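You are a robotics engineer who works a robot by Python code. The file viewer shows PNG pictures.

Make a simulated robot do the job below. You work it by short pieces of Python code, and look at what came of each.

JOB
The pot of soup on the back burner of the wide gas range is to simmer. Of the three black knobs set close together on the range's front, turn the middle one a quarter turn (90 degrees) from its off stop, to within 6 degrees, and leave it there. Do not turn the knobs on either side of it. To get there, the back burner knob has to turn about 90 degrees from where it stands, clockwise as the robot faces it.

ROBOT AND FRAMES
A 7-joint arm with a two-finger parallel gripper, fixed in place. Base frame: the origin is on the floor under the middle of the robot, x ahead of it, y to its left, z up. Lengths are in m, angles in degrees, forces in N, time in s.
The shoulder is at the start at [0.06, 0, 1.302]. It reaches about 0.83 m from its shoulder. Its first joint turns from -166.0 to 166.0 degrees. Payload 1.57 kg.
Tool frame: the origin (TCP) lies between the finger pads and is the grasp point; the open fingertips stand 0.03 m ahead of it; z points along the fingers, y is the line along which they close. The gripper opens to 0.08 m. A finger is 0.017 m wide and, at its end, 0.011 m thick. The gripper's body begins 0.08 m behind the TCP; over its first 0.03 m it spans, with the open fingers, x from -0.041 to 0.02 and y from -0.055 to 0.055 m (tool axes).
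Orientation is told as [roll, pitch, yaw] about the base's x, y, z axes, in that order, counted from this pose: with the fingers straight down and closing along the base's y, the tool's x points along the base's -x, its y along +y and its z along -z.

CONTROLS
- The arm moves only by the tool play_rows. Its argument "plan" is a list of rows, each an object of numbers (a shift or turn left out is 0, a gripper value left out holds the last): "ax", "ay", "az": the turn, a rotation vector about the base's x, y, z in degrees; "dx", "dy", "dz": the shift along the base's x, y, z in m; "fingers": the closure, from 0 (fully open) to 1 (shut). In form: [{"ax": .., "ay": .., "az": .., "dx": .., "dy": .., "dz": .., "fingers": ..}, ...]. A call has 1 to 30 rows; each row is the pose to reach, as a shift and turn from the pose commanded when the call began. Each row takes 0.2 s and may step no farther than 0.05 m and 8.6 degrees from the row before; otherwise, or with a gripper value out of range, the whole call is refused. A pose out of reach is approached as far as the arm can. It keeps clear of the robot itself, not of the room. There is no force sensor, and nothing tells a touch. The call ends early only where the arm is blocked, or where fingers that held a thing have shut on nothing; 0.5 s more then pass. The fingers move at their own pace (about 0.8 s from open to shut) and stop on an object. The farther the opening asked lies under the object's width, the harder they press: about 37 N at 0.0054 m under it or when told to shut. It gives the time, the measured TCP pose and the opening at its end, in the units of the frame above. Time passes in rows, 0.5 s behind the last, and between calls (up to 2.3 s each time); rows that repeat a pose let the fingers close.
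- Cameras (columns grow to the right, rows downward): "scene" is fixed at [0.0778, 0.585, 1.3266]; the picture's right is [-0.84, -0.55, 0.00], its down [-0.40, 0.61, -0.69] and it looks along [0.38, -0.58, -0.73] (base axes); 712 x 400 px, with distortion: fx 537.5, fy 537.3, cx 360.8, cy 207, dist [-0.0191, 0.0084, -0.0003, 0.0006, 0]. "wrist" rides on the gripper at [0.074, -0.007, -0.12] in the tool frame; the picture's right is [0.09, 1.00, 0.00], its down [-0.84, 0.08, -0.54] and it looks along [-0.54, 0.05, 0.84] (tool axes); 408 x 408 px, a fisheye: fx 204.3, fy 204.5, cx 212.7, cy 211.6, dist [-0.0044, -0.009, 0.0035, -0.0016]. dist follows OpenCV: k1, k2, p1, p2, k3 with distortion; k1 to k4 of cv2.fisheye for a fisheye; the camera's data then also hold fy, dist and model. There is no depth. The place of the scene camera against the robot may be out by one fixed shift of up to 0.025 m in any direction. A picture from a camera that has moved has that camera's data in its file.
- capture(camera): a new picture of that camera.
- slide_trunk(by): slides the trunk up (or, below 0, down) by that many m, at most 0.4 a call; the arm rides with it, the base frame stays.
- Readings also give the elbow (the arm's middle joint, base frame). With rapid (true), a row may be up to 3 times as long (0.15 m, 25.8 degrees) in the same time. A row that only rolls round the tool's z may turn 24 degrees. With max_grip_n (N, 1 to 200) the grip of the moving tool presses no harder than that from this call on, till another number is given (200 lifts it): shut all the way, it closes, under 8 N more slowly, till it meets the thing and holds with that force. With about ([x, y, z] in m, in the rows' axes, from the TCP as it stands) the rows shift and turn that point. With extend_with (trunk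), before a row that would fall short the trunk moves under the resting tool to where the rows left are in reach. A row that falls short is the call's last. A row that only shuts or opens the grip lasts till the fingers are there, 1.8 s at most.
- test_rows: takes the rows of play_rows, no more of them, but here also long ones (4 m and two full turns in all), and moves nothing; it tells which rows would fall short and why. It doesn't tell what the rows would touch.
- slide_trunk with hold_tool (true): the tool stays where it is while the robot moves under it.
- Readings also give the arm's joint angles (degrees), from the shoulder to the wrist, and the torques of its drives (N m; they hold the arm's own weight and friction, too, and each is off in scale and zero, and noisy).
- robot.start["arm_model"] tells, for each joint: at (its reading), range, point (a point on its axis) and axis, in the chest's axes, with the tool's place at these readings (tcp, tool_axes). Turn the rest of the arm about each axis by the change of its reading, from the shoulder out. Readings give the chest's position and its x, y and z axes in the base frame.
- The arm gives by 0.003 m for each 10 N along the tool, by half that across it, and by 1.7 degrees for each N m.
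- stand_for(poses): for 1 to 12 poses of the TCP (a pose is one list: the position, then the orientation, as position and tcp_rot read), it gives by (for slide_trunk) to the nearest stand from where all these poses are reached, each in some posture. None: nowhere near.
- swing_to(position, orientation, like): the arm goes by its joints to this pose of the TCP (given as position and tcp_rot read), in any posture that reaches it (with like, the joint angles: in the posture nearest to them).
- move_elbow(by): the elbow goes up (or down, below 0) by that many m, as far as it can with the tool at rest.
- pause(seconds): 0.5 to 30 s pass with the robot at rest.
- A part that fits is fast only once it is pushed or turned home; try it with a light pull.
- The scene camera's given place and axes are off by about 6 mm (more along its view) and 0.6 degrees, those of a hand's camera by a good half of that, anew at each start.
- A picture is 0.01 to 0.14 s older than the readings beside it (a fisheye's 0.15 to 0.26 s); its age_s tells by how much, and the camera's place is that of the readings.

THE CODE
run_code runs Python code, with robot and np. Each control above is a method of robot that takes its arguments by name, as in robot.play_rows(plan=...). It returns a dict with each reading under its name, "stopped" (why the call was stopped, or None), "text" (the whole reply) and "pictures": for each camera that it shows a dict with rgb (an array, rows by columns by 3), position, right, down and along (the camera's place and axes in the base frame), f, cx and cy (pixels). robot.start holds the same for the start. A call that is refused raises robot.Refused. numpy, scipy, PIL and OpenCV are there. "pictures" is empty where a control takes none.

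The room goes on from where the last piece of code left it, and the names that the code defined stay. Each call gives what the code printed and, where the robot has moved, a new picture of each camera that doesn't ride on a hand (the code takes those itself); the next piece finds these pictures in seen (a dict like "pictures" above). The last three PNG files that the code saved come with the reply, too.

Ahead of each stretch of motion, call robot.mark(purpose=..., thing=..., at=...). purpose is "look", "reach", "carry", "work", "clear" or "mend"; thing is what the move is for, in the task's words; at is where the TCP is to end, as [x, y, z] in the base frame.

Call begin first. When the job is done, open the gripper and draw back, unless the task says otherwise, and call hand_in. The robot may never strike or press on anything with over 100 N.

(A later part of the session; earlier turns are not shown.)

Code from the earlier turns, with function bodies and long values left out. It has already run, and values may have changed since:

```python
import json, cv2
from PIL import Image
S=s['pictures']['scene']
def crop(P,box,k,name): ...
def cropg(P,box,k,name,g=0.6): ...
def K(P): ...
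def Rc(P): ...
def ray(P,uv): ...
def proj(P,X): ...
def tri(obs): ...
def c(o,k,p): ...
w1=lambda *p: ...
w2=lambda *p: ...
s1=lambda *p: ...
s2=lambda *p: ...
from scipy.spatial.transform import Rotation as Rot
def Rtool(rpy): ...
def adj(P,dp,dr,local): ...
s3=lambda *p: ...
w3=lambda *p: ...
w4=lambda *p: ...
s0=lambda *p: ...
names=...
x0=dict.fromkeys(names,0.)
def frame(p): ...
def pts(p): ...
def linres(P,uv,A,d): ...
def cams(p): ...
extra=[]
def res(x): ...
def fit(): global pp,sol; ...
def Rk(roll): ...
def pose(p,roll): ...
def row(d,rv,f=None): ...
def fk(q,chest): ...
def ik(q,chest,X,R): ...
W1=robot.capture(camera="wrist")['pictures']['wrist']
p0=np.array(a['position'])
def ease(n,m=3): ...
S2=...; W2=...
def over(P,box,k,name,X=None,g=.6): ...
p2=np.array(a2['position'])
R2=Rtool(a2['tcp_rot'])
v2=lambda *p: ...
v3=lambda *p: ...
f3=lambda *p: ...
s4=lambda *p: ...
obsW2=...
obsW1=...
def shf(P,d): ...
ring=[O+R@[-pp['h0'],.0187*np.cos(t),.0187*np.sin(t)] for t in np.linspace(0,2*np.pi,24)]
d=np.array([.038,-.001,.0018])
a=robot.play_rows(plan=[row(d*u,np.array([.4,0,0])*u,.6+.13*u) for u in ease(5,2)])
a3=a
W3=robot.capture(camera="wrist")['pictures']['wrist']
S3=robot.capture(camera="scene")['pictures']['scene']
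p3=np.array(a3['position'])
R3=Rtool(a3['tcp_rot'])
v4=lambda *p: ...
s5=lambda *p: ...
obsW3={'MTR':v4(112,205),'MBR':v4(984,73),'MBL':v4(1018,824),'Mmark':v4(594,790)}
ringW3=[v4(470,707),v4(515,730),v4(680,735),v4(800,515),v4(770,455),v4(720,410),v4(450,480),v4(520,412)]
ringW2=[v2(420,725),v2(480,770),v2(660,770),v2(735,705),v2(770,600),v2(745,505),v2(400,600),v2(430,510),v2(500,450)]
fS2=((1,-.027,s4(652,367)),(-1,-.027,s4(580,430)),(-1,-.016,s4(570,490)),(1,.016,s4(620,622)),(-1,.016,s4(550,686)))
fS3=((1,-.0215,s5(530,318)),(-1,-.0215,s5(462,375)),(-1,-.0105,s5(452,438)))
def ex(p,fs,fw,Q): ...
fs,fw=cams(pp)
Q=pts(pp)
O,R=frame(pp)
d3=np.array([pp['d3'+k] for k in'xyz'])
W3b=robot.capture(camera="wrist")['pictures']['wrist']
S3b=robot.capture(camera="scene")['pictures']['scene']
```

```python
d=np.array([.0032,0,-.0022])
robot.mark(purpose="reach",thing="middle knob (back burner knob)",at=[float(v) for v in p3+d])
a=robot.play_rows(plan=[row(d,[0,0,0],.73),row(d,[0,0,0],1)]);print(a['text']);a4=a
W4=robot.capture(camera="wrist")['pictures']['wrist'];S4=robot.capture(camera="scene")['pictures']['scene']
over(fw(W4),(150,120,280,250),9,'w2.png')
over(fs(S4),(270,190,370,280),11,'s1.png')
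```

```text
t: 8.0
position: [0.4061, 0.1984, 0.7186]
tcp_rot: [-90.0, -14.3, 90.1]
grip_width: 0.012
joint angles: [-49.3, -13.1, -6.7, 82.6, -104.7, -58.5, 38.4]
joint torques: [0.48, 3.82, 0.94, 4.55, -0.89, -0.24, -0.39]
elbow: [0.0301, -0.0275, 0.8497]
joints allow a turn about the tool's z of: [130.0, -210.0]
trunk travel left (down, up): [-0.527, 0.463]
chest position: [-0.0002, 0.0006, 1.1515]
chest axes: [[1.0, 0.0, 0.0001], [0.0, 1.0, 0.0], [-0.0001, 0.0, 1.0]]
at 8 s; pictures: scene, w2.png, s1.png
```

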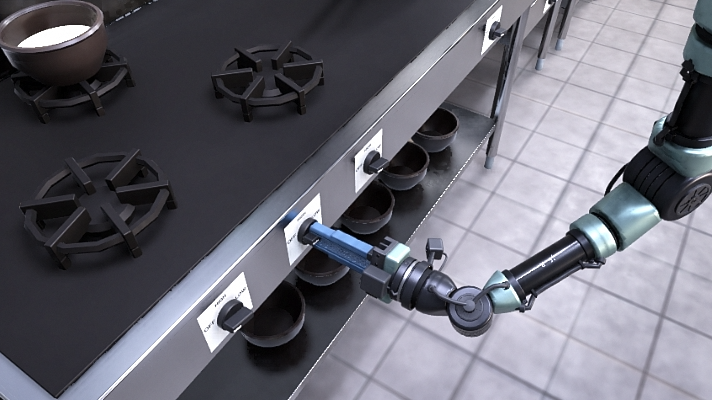

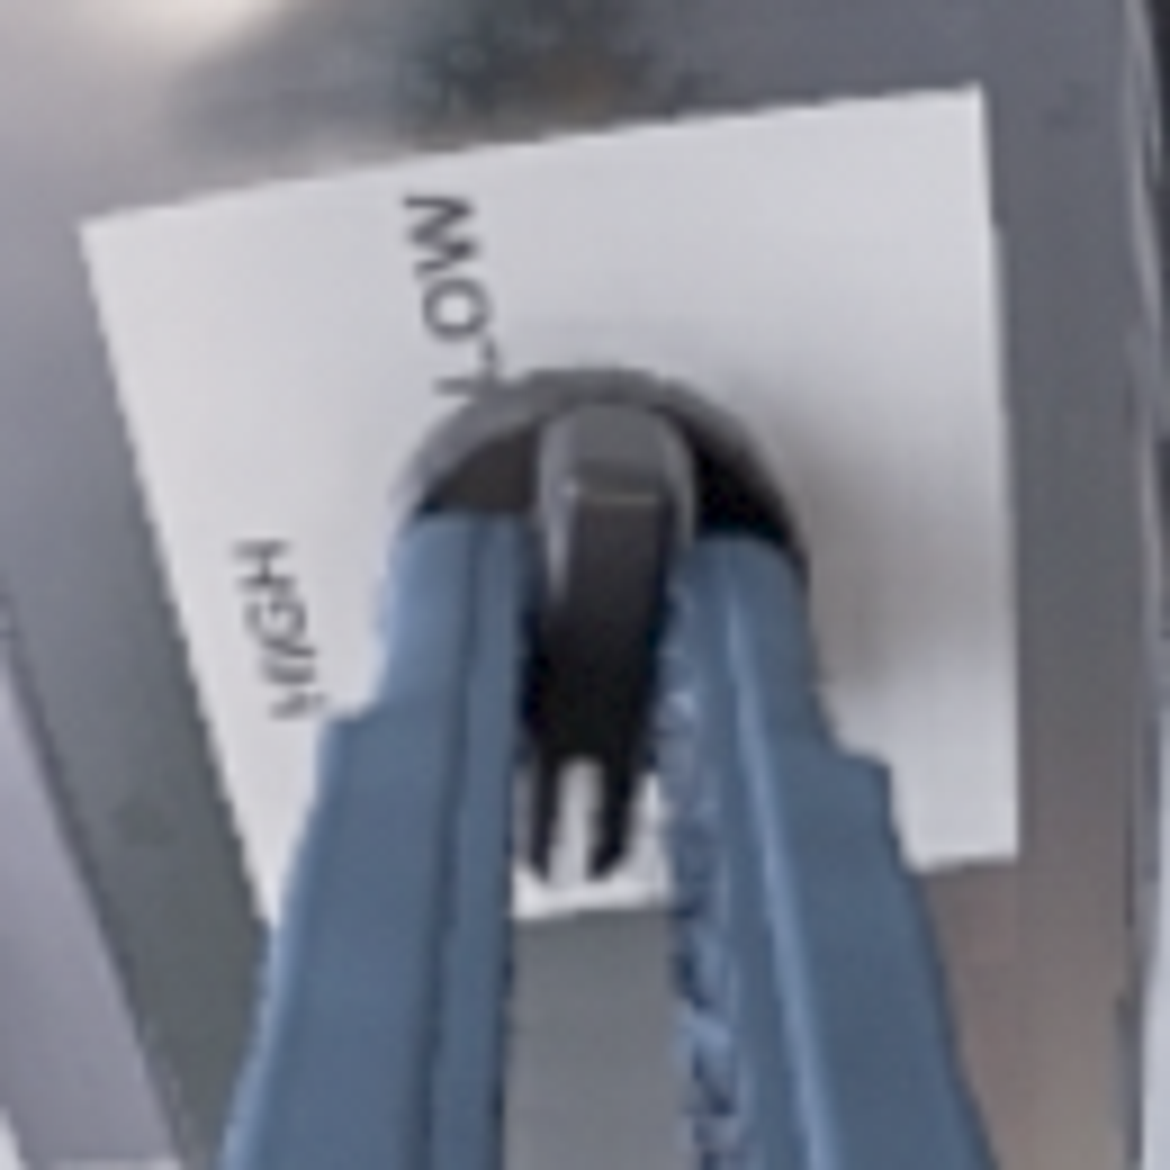

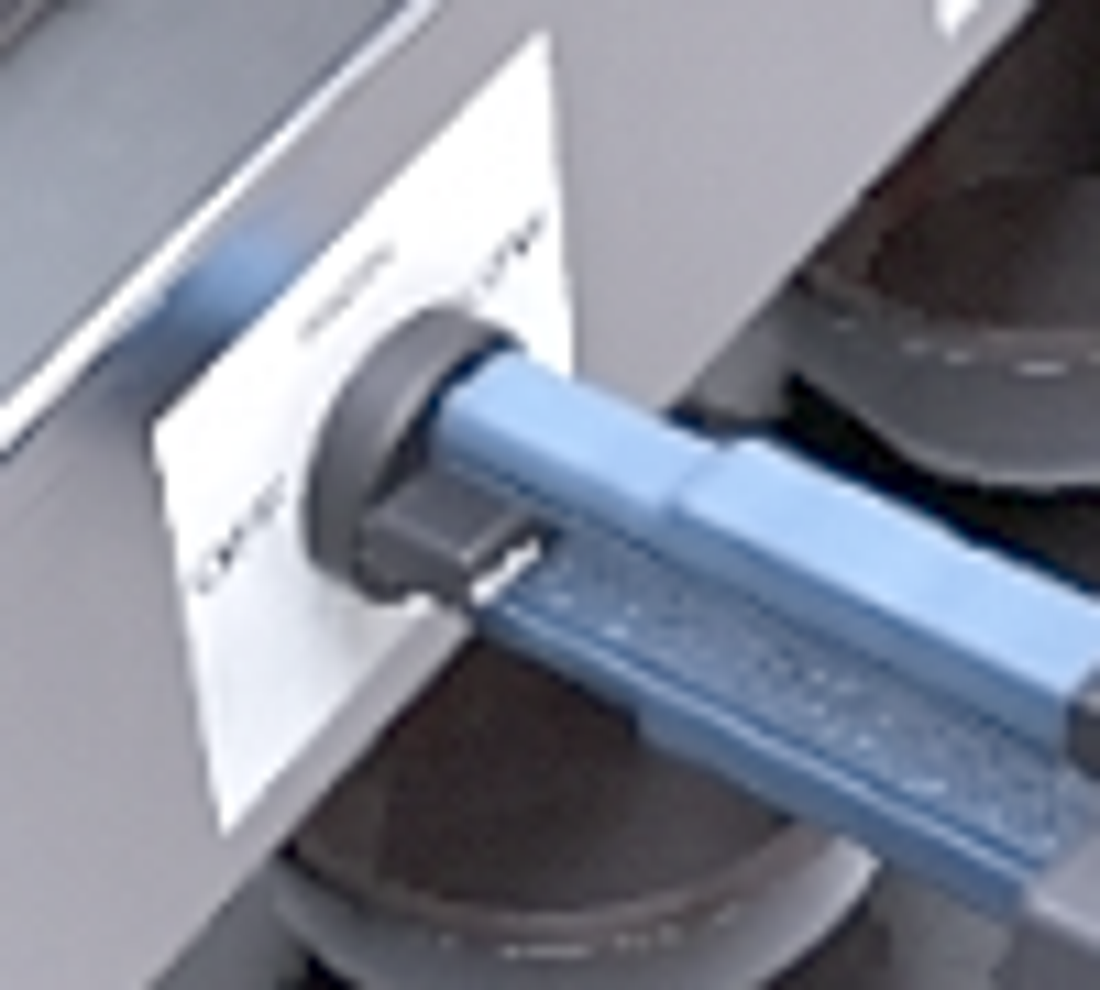

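```python
robot.mark(purpose="work",thing="middle knob (back burner knob)",at=a4['position'])
a=robot.play_rows(plan=[row([0,0,0],[r,0,0]) for r in(3,7,11)]);print(a['text'])
if a['stopped'] is None and abs(a['joint torques'][6])<.4 and a['grip_width']<.0132:
    a=robot.play_rows(plan=[row([0,0,0],[80.2*u,0,0]) for u in ease(12,2)]);print(a['text'])
a5=a
W5=robot.capture(camera="wrist")['pictures']['wrist'];S5=robot.capture(camera="scene")['pictures']['scene']
over(fw(W5),(150,120,280,250),9,'w2.png')
over(fs(S5),(270,190,370,280),11,'s1.png')
Rt=Rtool(a['tcp_rot']);print(Rt.round(3),np.degrees(np.arctan2(-Rt[2,0],-Rt[1,0])))
```

```text
t: 8.9
position: [0.4061, 0.1985, 0.7184]
tcp_rot: [-90.1, -24.9, 90.1]
grip_width: 0.012
joint angles: [-49.6, -12.9, -6.5, 82.3, -104.8, -58.8, 49.1]
joint torques: [0.36, 3.88, 0.35, 3.3, -0.26, 0.28, -0.04]
elbow: [0.0368, -0.0285, 0.8538]
joints allow a turn about the tool's z of: [120.0, -220.0]
trunk travel left (down, up): [-0.527, 0.463]
chest position: [-0.0006, 0.0004, 1.1516]
chest axes: [[1.0, 0.0, 0.0006], [0.0, 1.0, 0.0003], [-0.0006, -0.0003, 1.0]]
t: 11.6
position: [0.4074, 0.2007, 0.7192]
tcp_rot: [90.4, -75.3, -90.5]
grip_width: 0.012
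joint angles: [-52.0, -12.6, -4.9, 82.1, -103.9, -59.6, 128.8]
joint torques: [0.5, 2.99, 0.54, 3.76, -0.27, -0.19, 0.03]
elbow: [0.0377, -0.0265, 0.8523]
joints allow a turn about the tool's z of: [40.0, -300.0]
trunk travel left (down, up): [-0.527, 0.463]
chest position: [-0.0003, 0.0005, 1.1515]
chest axes: [[1.0, 0.0, 0.0002], [0.0, 1.0, 0.0001], [-0.0002, -0.0001, 1.0]]
[[ 0.002  0.001  1.   ]
 [ 0.254  0.967 -0.002]
 [-0.967  0.254  0.002]] 104.69946450915971
at 12 s; pictures: scene, w2.png, s1.png
```

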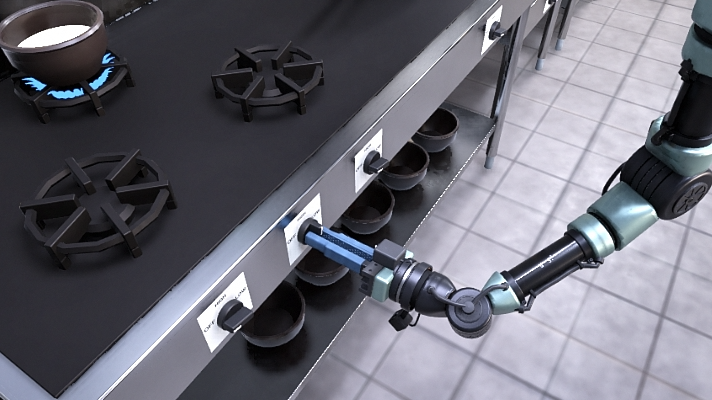

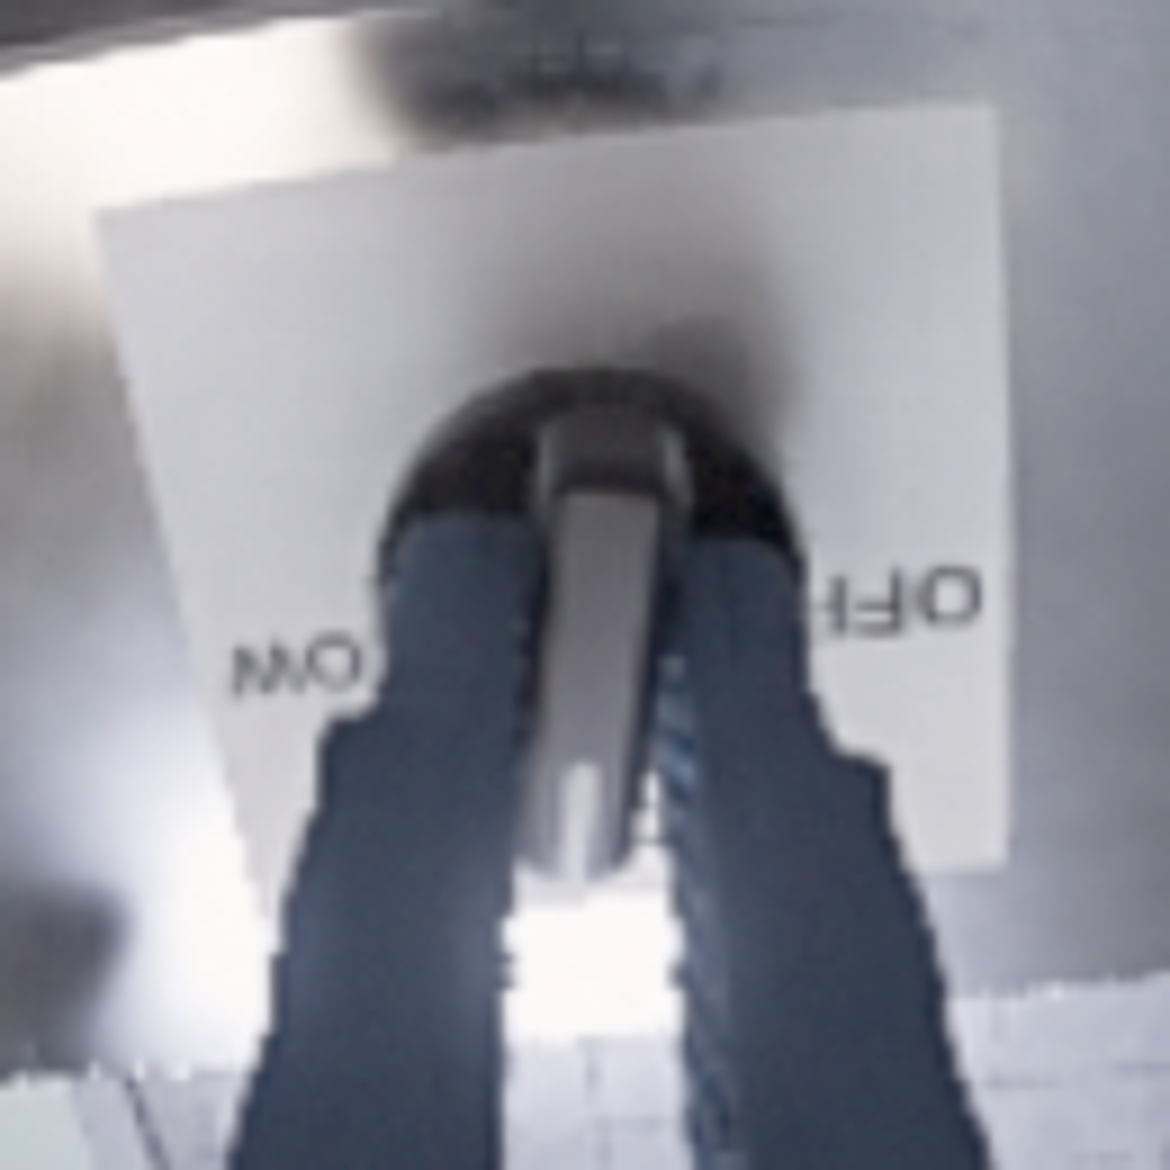

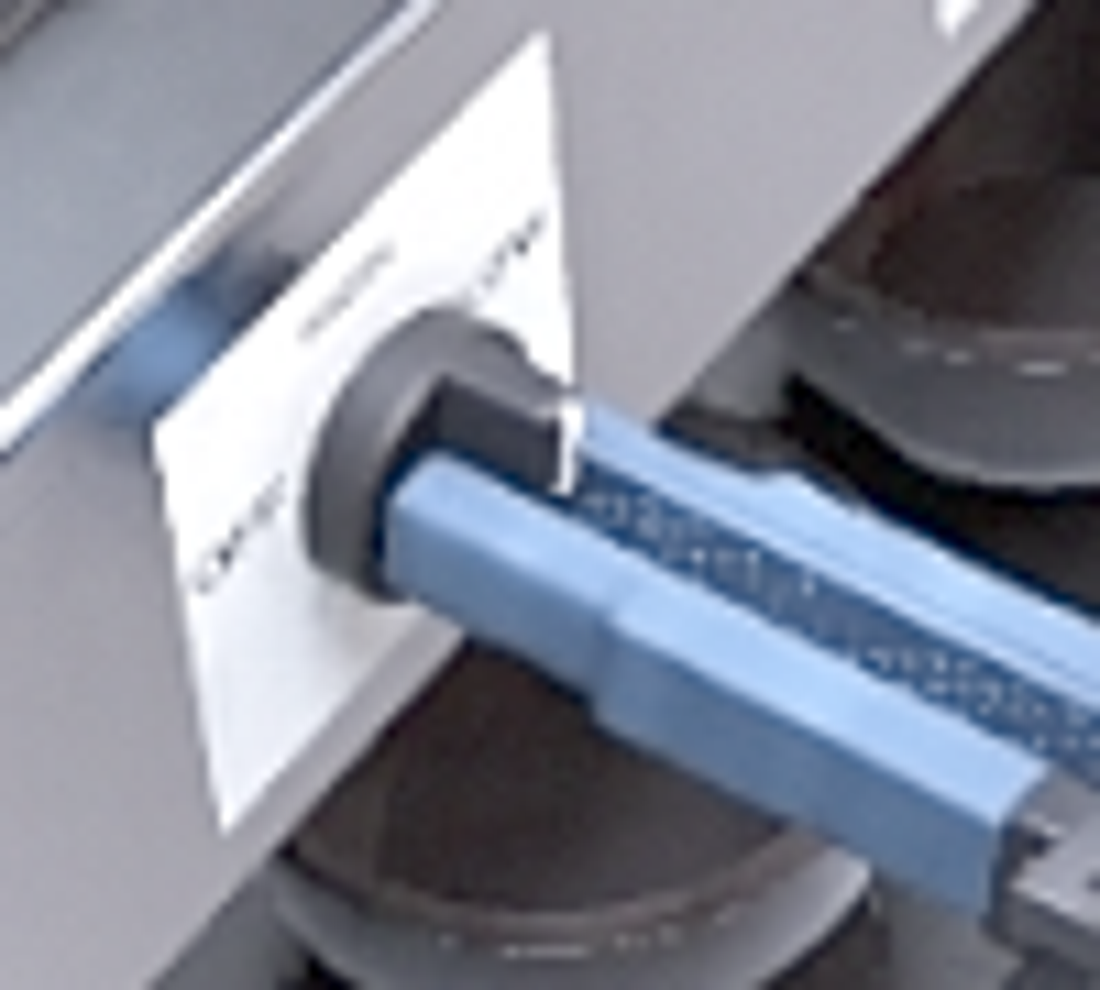

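```python
W5b=robot.capture(camera="wrist")['pictures']['wrist']
def rect(P,x,half=.055,n=550):
    g=(np.arange(n)-(n-1)/2)*2*half/n
    Y,Z=np.meshgrid(O[1]-g,O[2]-g);X=np.c_[np.full(Y.size,x),Y.ravel(),Z.ravel()]
    u=proj(P,X).astype(np.float32).reshape(n,n,2)
    return cv2.remap(P['rgb'],u[...,0],u[...,1],cv2.INTER_CUBIC)
gm=lambda a:(255*(a/255.)**.6).astype(np.uint8)
Ps=[fw(W3b),fw(W4),fw(W5b)]
Image.fromarray(gm(np.vstack([np.hstack([rect(P,O[0]) for P in Ps]),np.hstack([rect(P,O[0]-.0285,.0275) for P in Ps])]))).save('w1.png')
over(fw(W5b),(150,120,280,250),9,'w2.png')
```

```text
at 12 s; pictures: w1.png, w2.png
```

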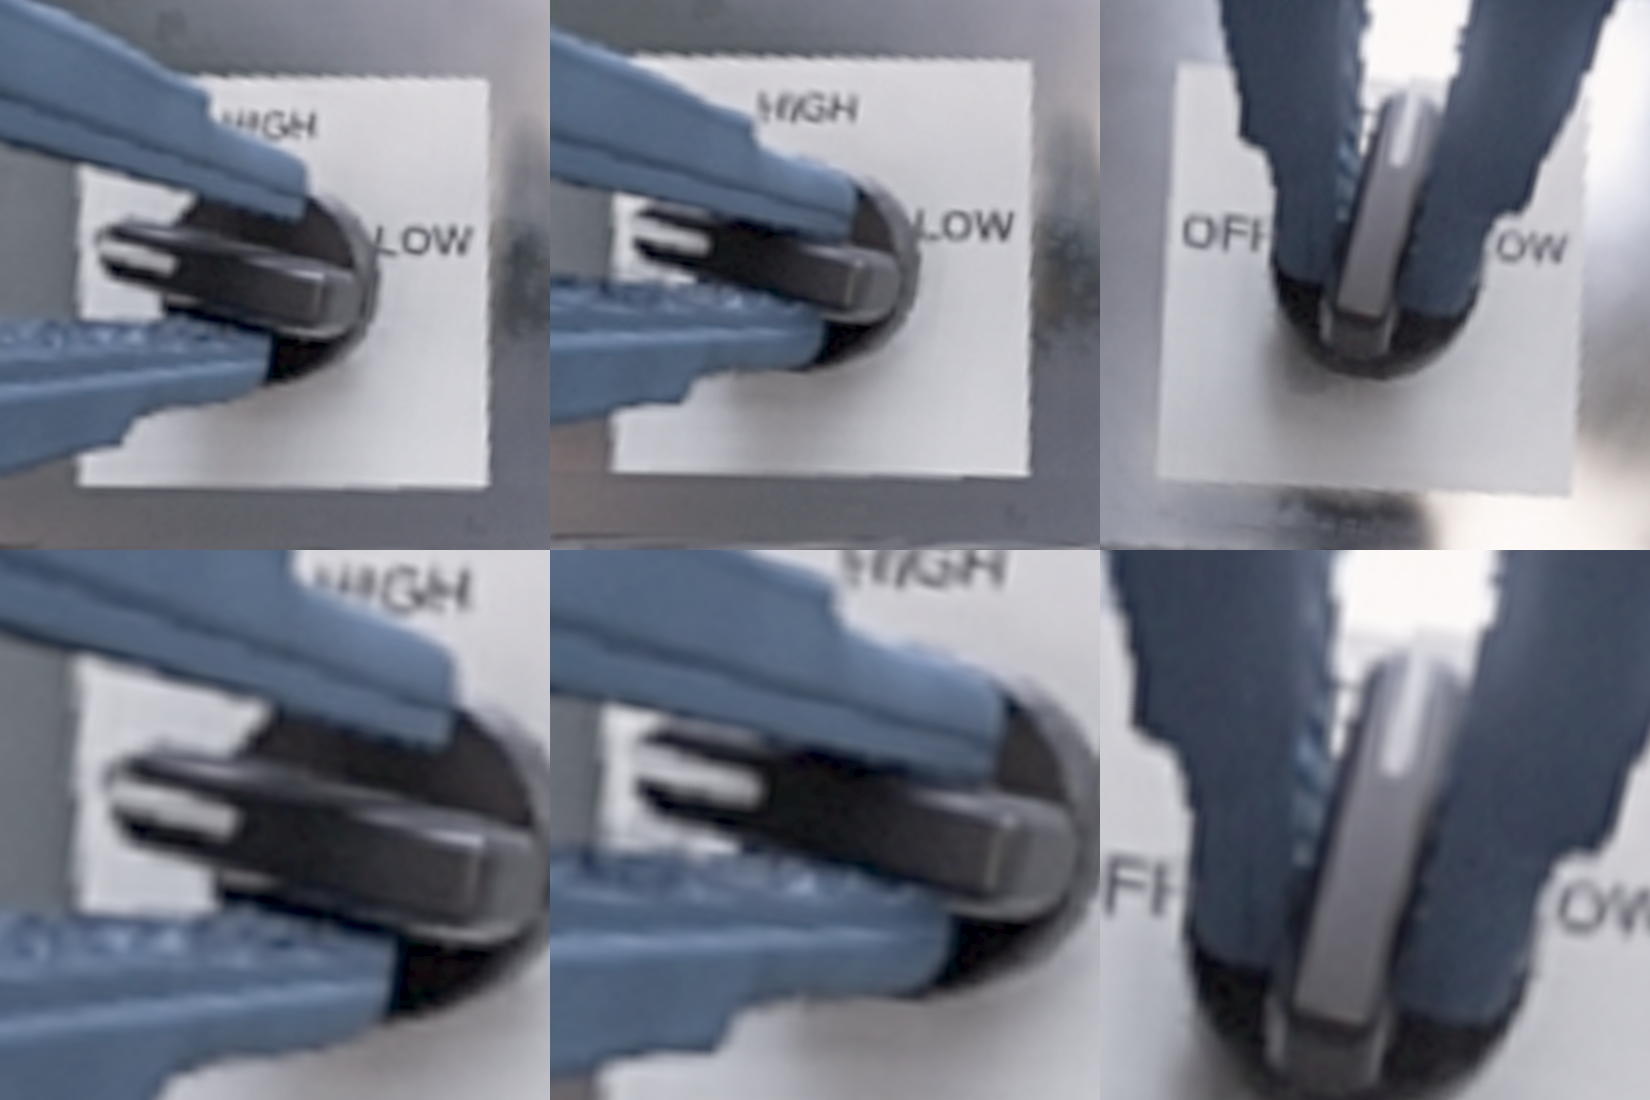

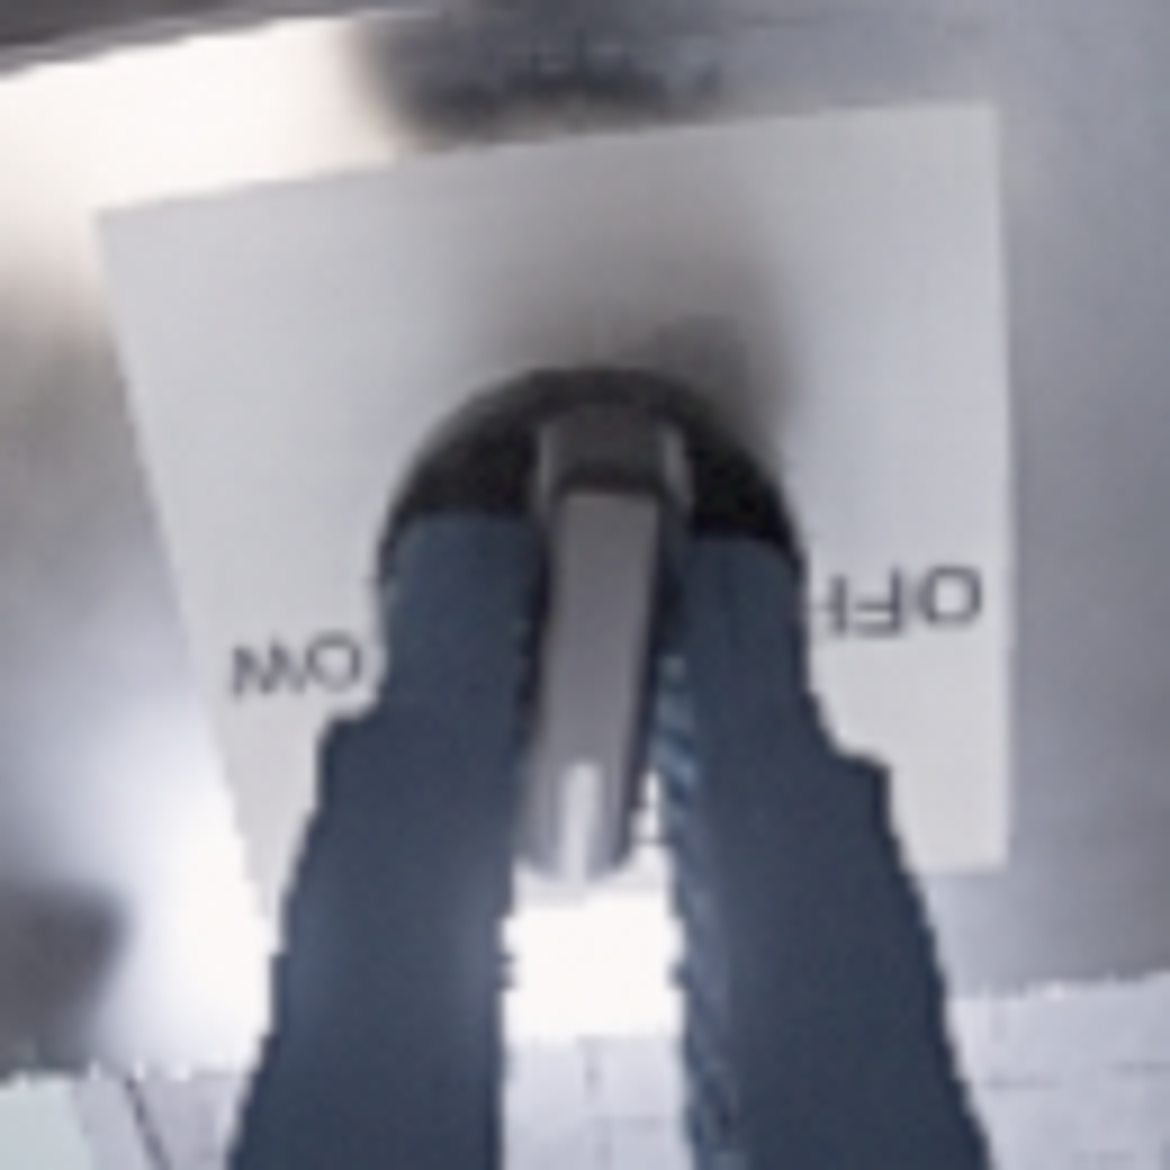

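```python
robot.mark(purpose="work",thing="middle knob (back burner knob)",at=a5['position'])
a=robot.play_rows(plan=[row([0,0,0],[2.5,0,0])]);print(a['text'])
back=np.array([-.08,0,0])
robot.mark(purpose="clear",thing="middle knob (back burner knob)",at=[float(v) for v in np.array(a['position'])+back])
plan=[row([0,0,0],[0,0,0],.6)]+[row(back*u,[0,0,0],.6*(1-u)) for u in ease(6,2)]
t=robot.test_rows(plan=plan);print(t['text'])
a=robot.play_rows(plan=plan);print(a['text'])
W6=robot.capture(camera="wrist")['pictures']['wrist'];S6=robot.capture(camera="scene")['pictures']['scene']
Ps=[fw(W2),fw(W6)]
Image.fromarray(gm(np.vstack([np.hstack([rect(P,O[0]) for P in Ps]),np.hstack([rect(P,O[0]-.0285,.0275) for P in Ps])]))).save('w1.png')
Image.fromarray(gm(np.hstack([S2['rgb'][120:360,190:400],S6['rgb'][120:360,190:400]]))).resize((1680,960),Image.BICUBIC).save('s1.png')
```

```text
t: 12.2
position: [0.4074, 0.2008, 0.7192]
tcp_rot: [90.3, -72.4, -90.3]
grip_width: 0.012
joint angles: [-52.1, -12.6, -4.8, 82.0, -103.9, -59.7, 131.6]
joint torques: [0.56, 3.87, 0.35, 3.14, -0.15, 0.22, 0.05]
elbow: [0.0377, -0.0265, 0.8523]
joints allow a turn about the tool's z of: [40.0, -300.0]
trunk travel left (down, up): [-0.527, 0.463]
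chest position: [-0.0005, 0.0004, 1.1515]
chest axes: [[1.0, 0.0, 0.0004], [0.0, 1.0, 0.0002], [-0.0004, -0.0002, 1.0]]
every row is in reach
t: 14.3
position: [0.3256, 0.1989, 0.7187]
tcp_rot: [89.1, -72.4, -89.1]
grip_width: 0.0798
joint angles: [-54.6, -19.2, -14.4, 87.0, -102.4, -71.4, 130.4]
joint torques: [0.61, 3.44, -0.16, 4.02, -0.93, -0.41, 0.03]
elbow: [0.0154, -0.0508, 0.8603]
joints allow a turn about the tool's z of: [40.0, -300.0]
trunk travel left (down, up): [-0.527, 0.463]
chest position: [-0.0001, 0.0006, 1.1515]
chest axes: [[1.0, 0.0, 0.0], [0.0, 1.0, 0.0], [0.0, 0.0, 1.0]]
at 14 s; pictures: scene, w1.png, s1.png
```

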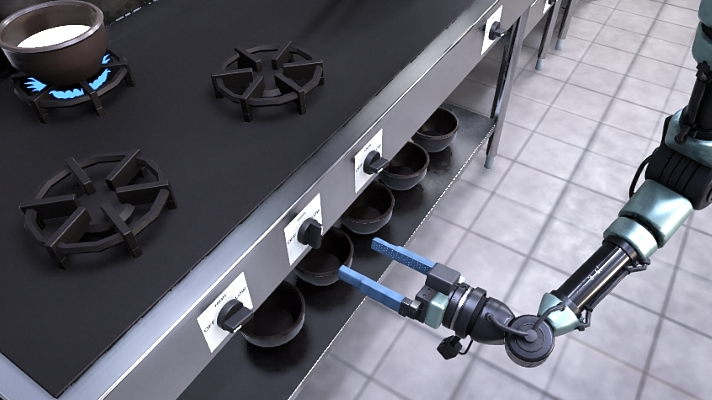

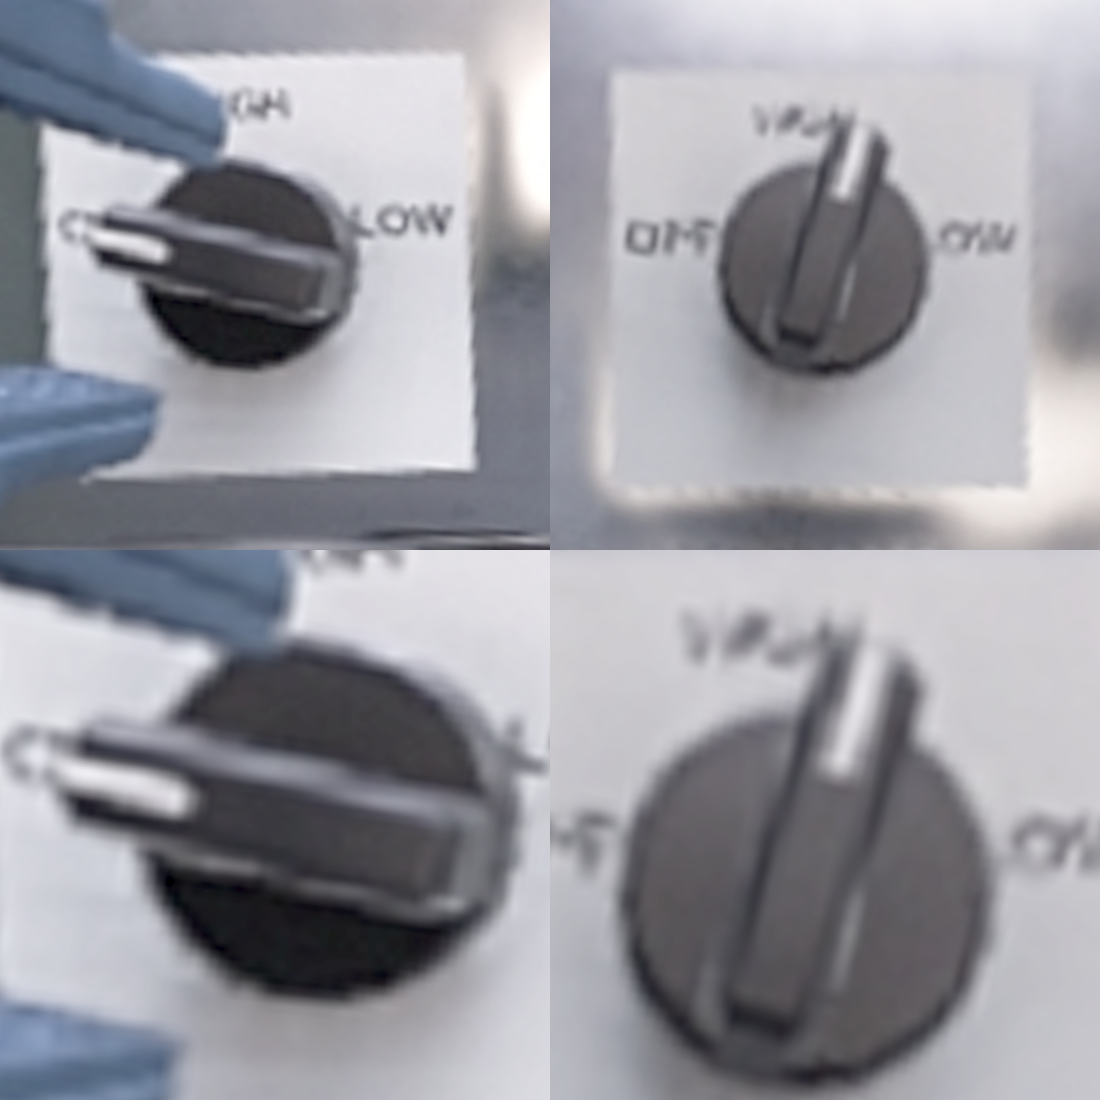

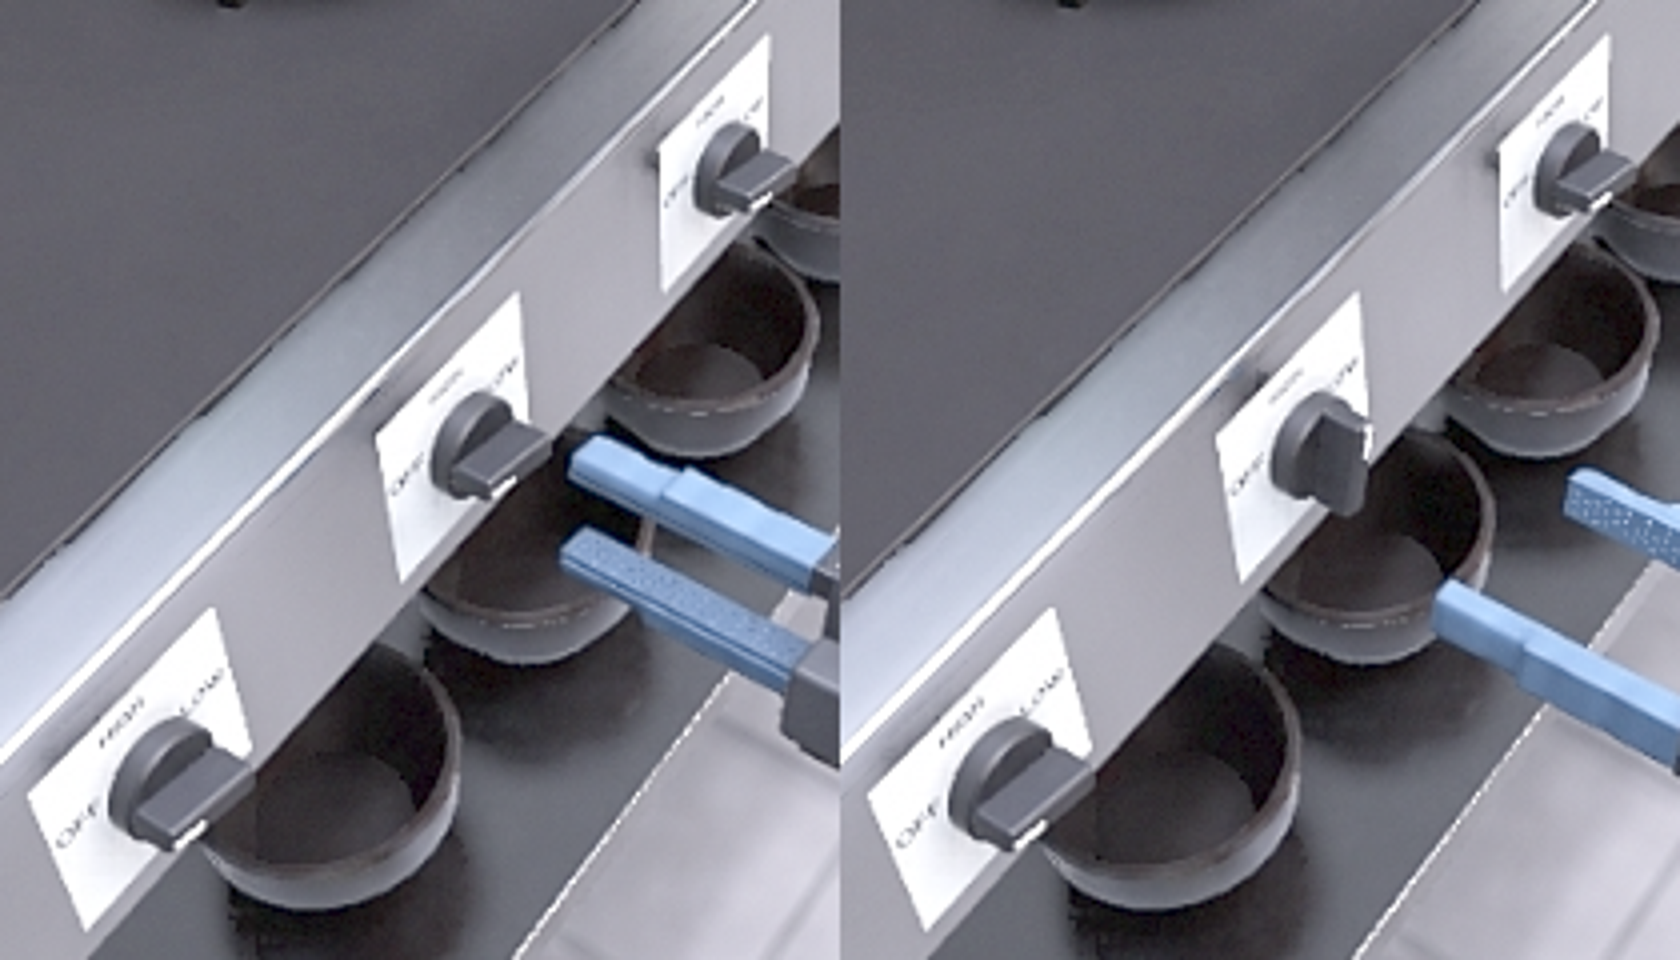

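Request:
hand_in()

```text
Handed in.
```

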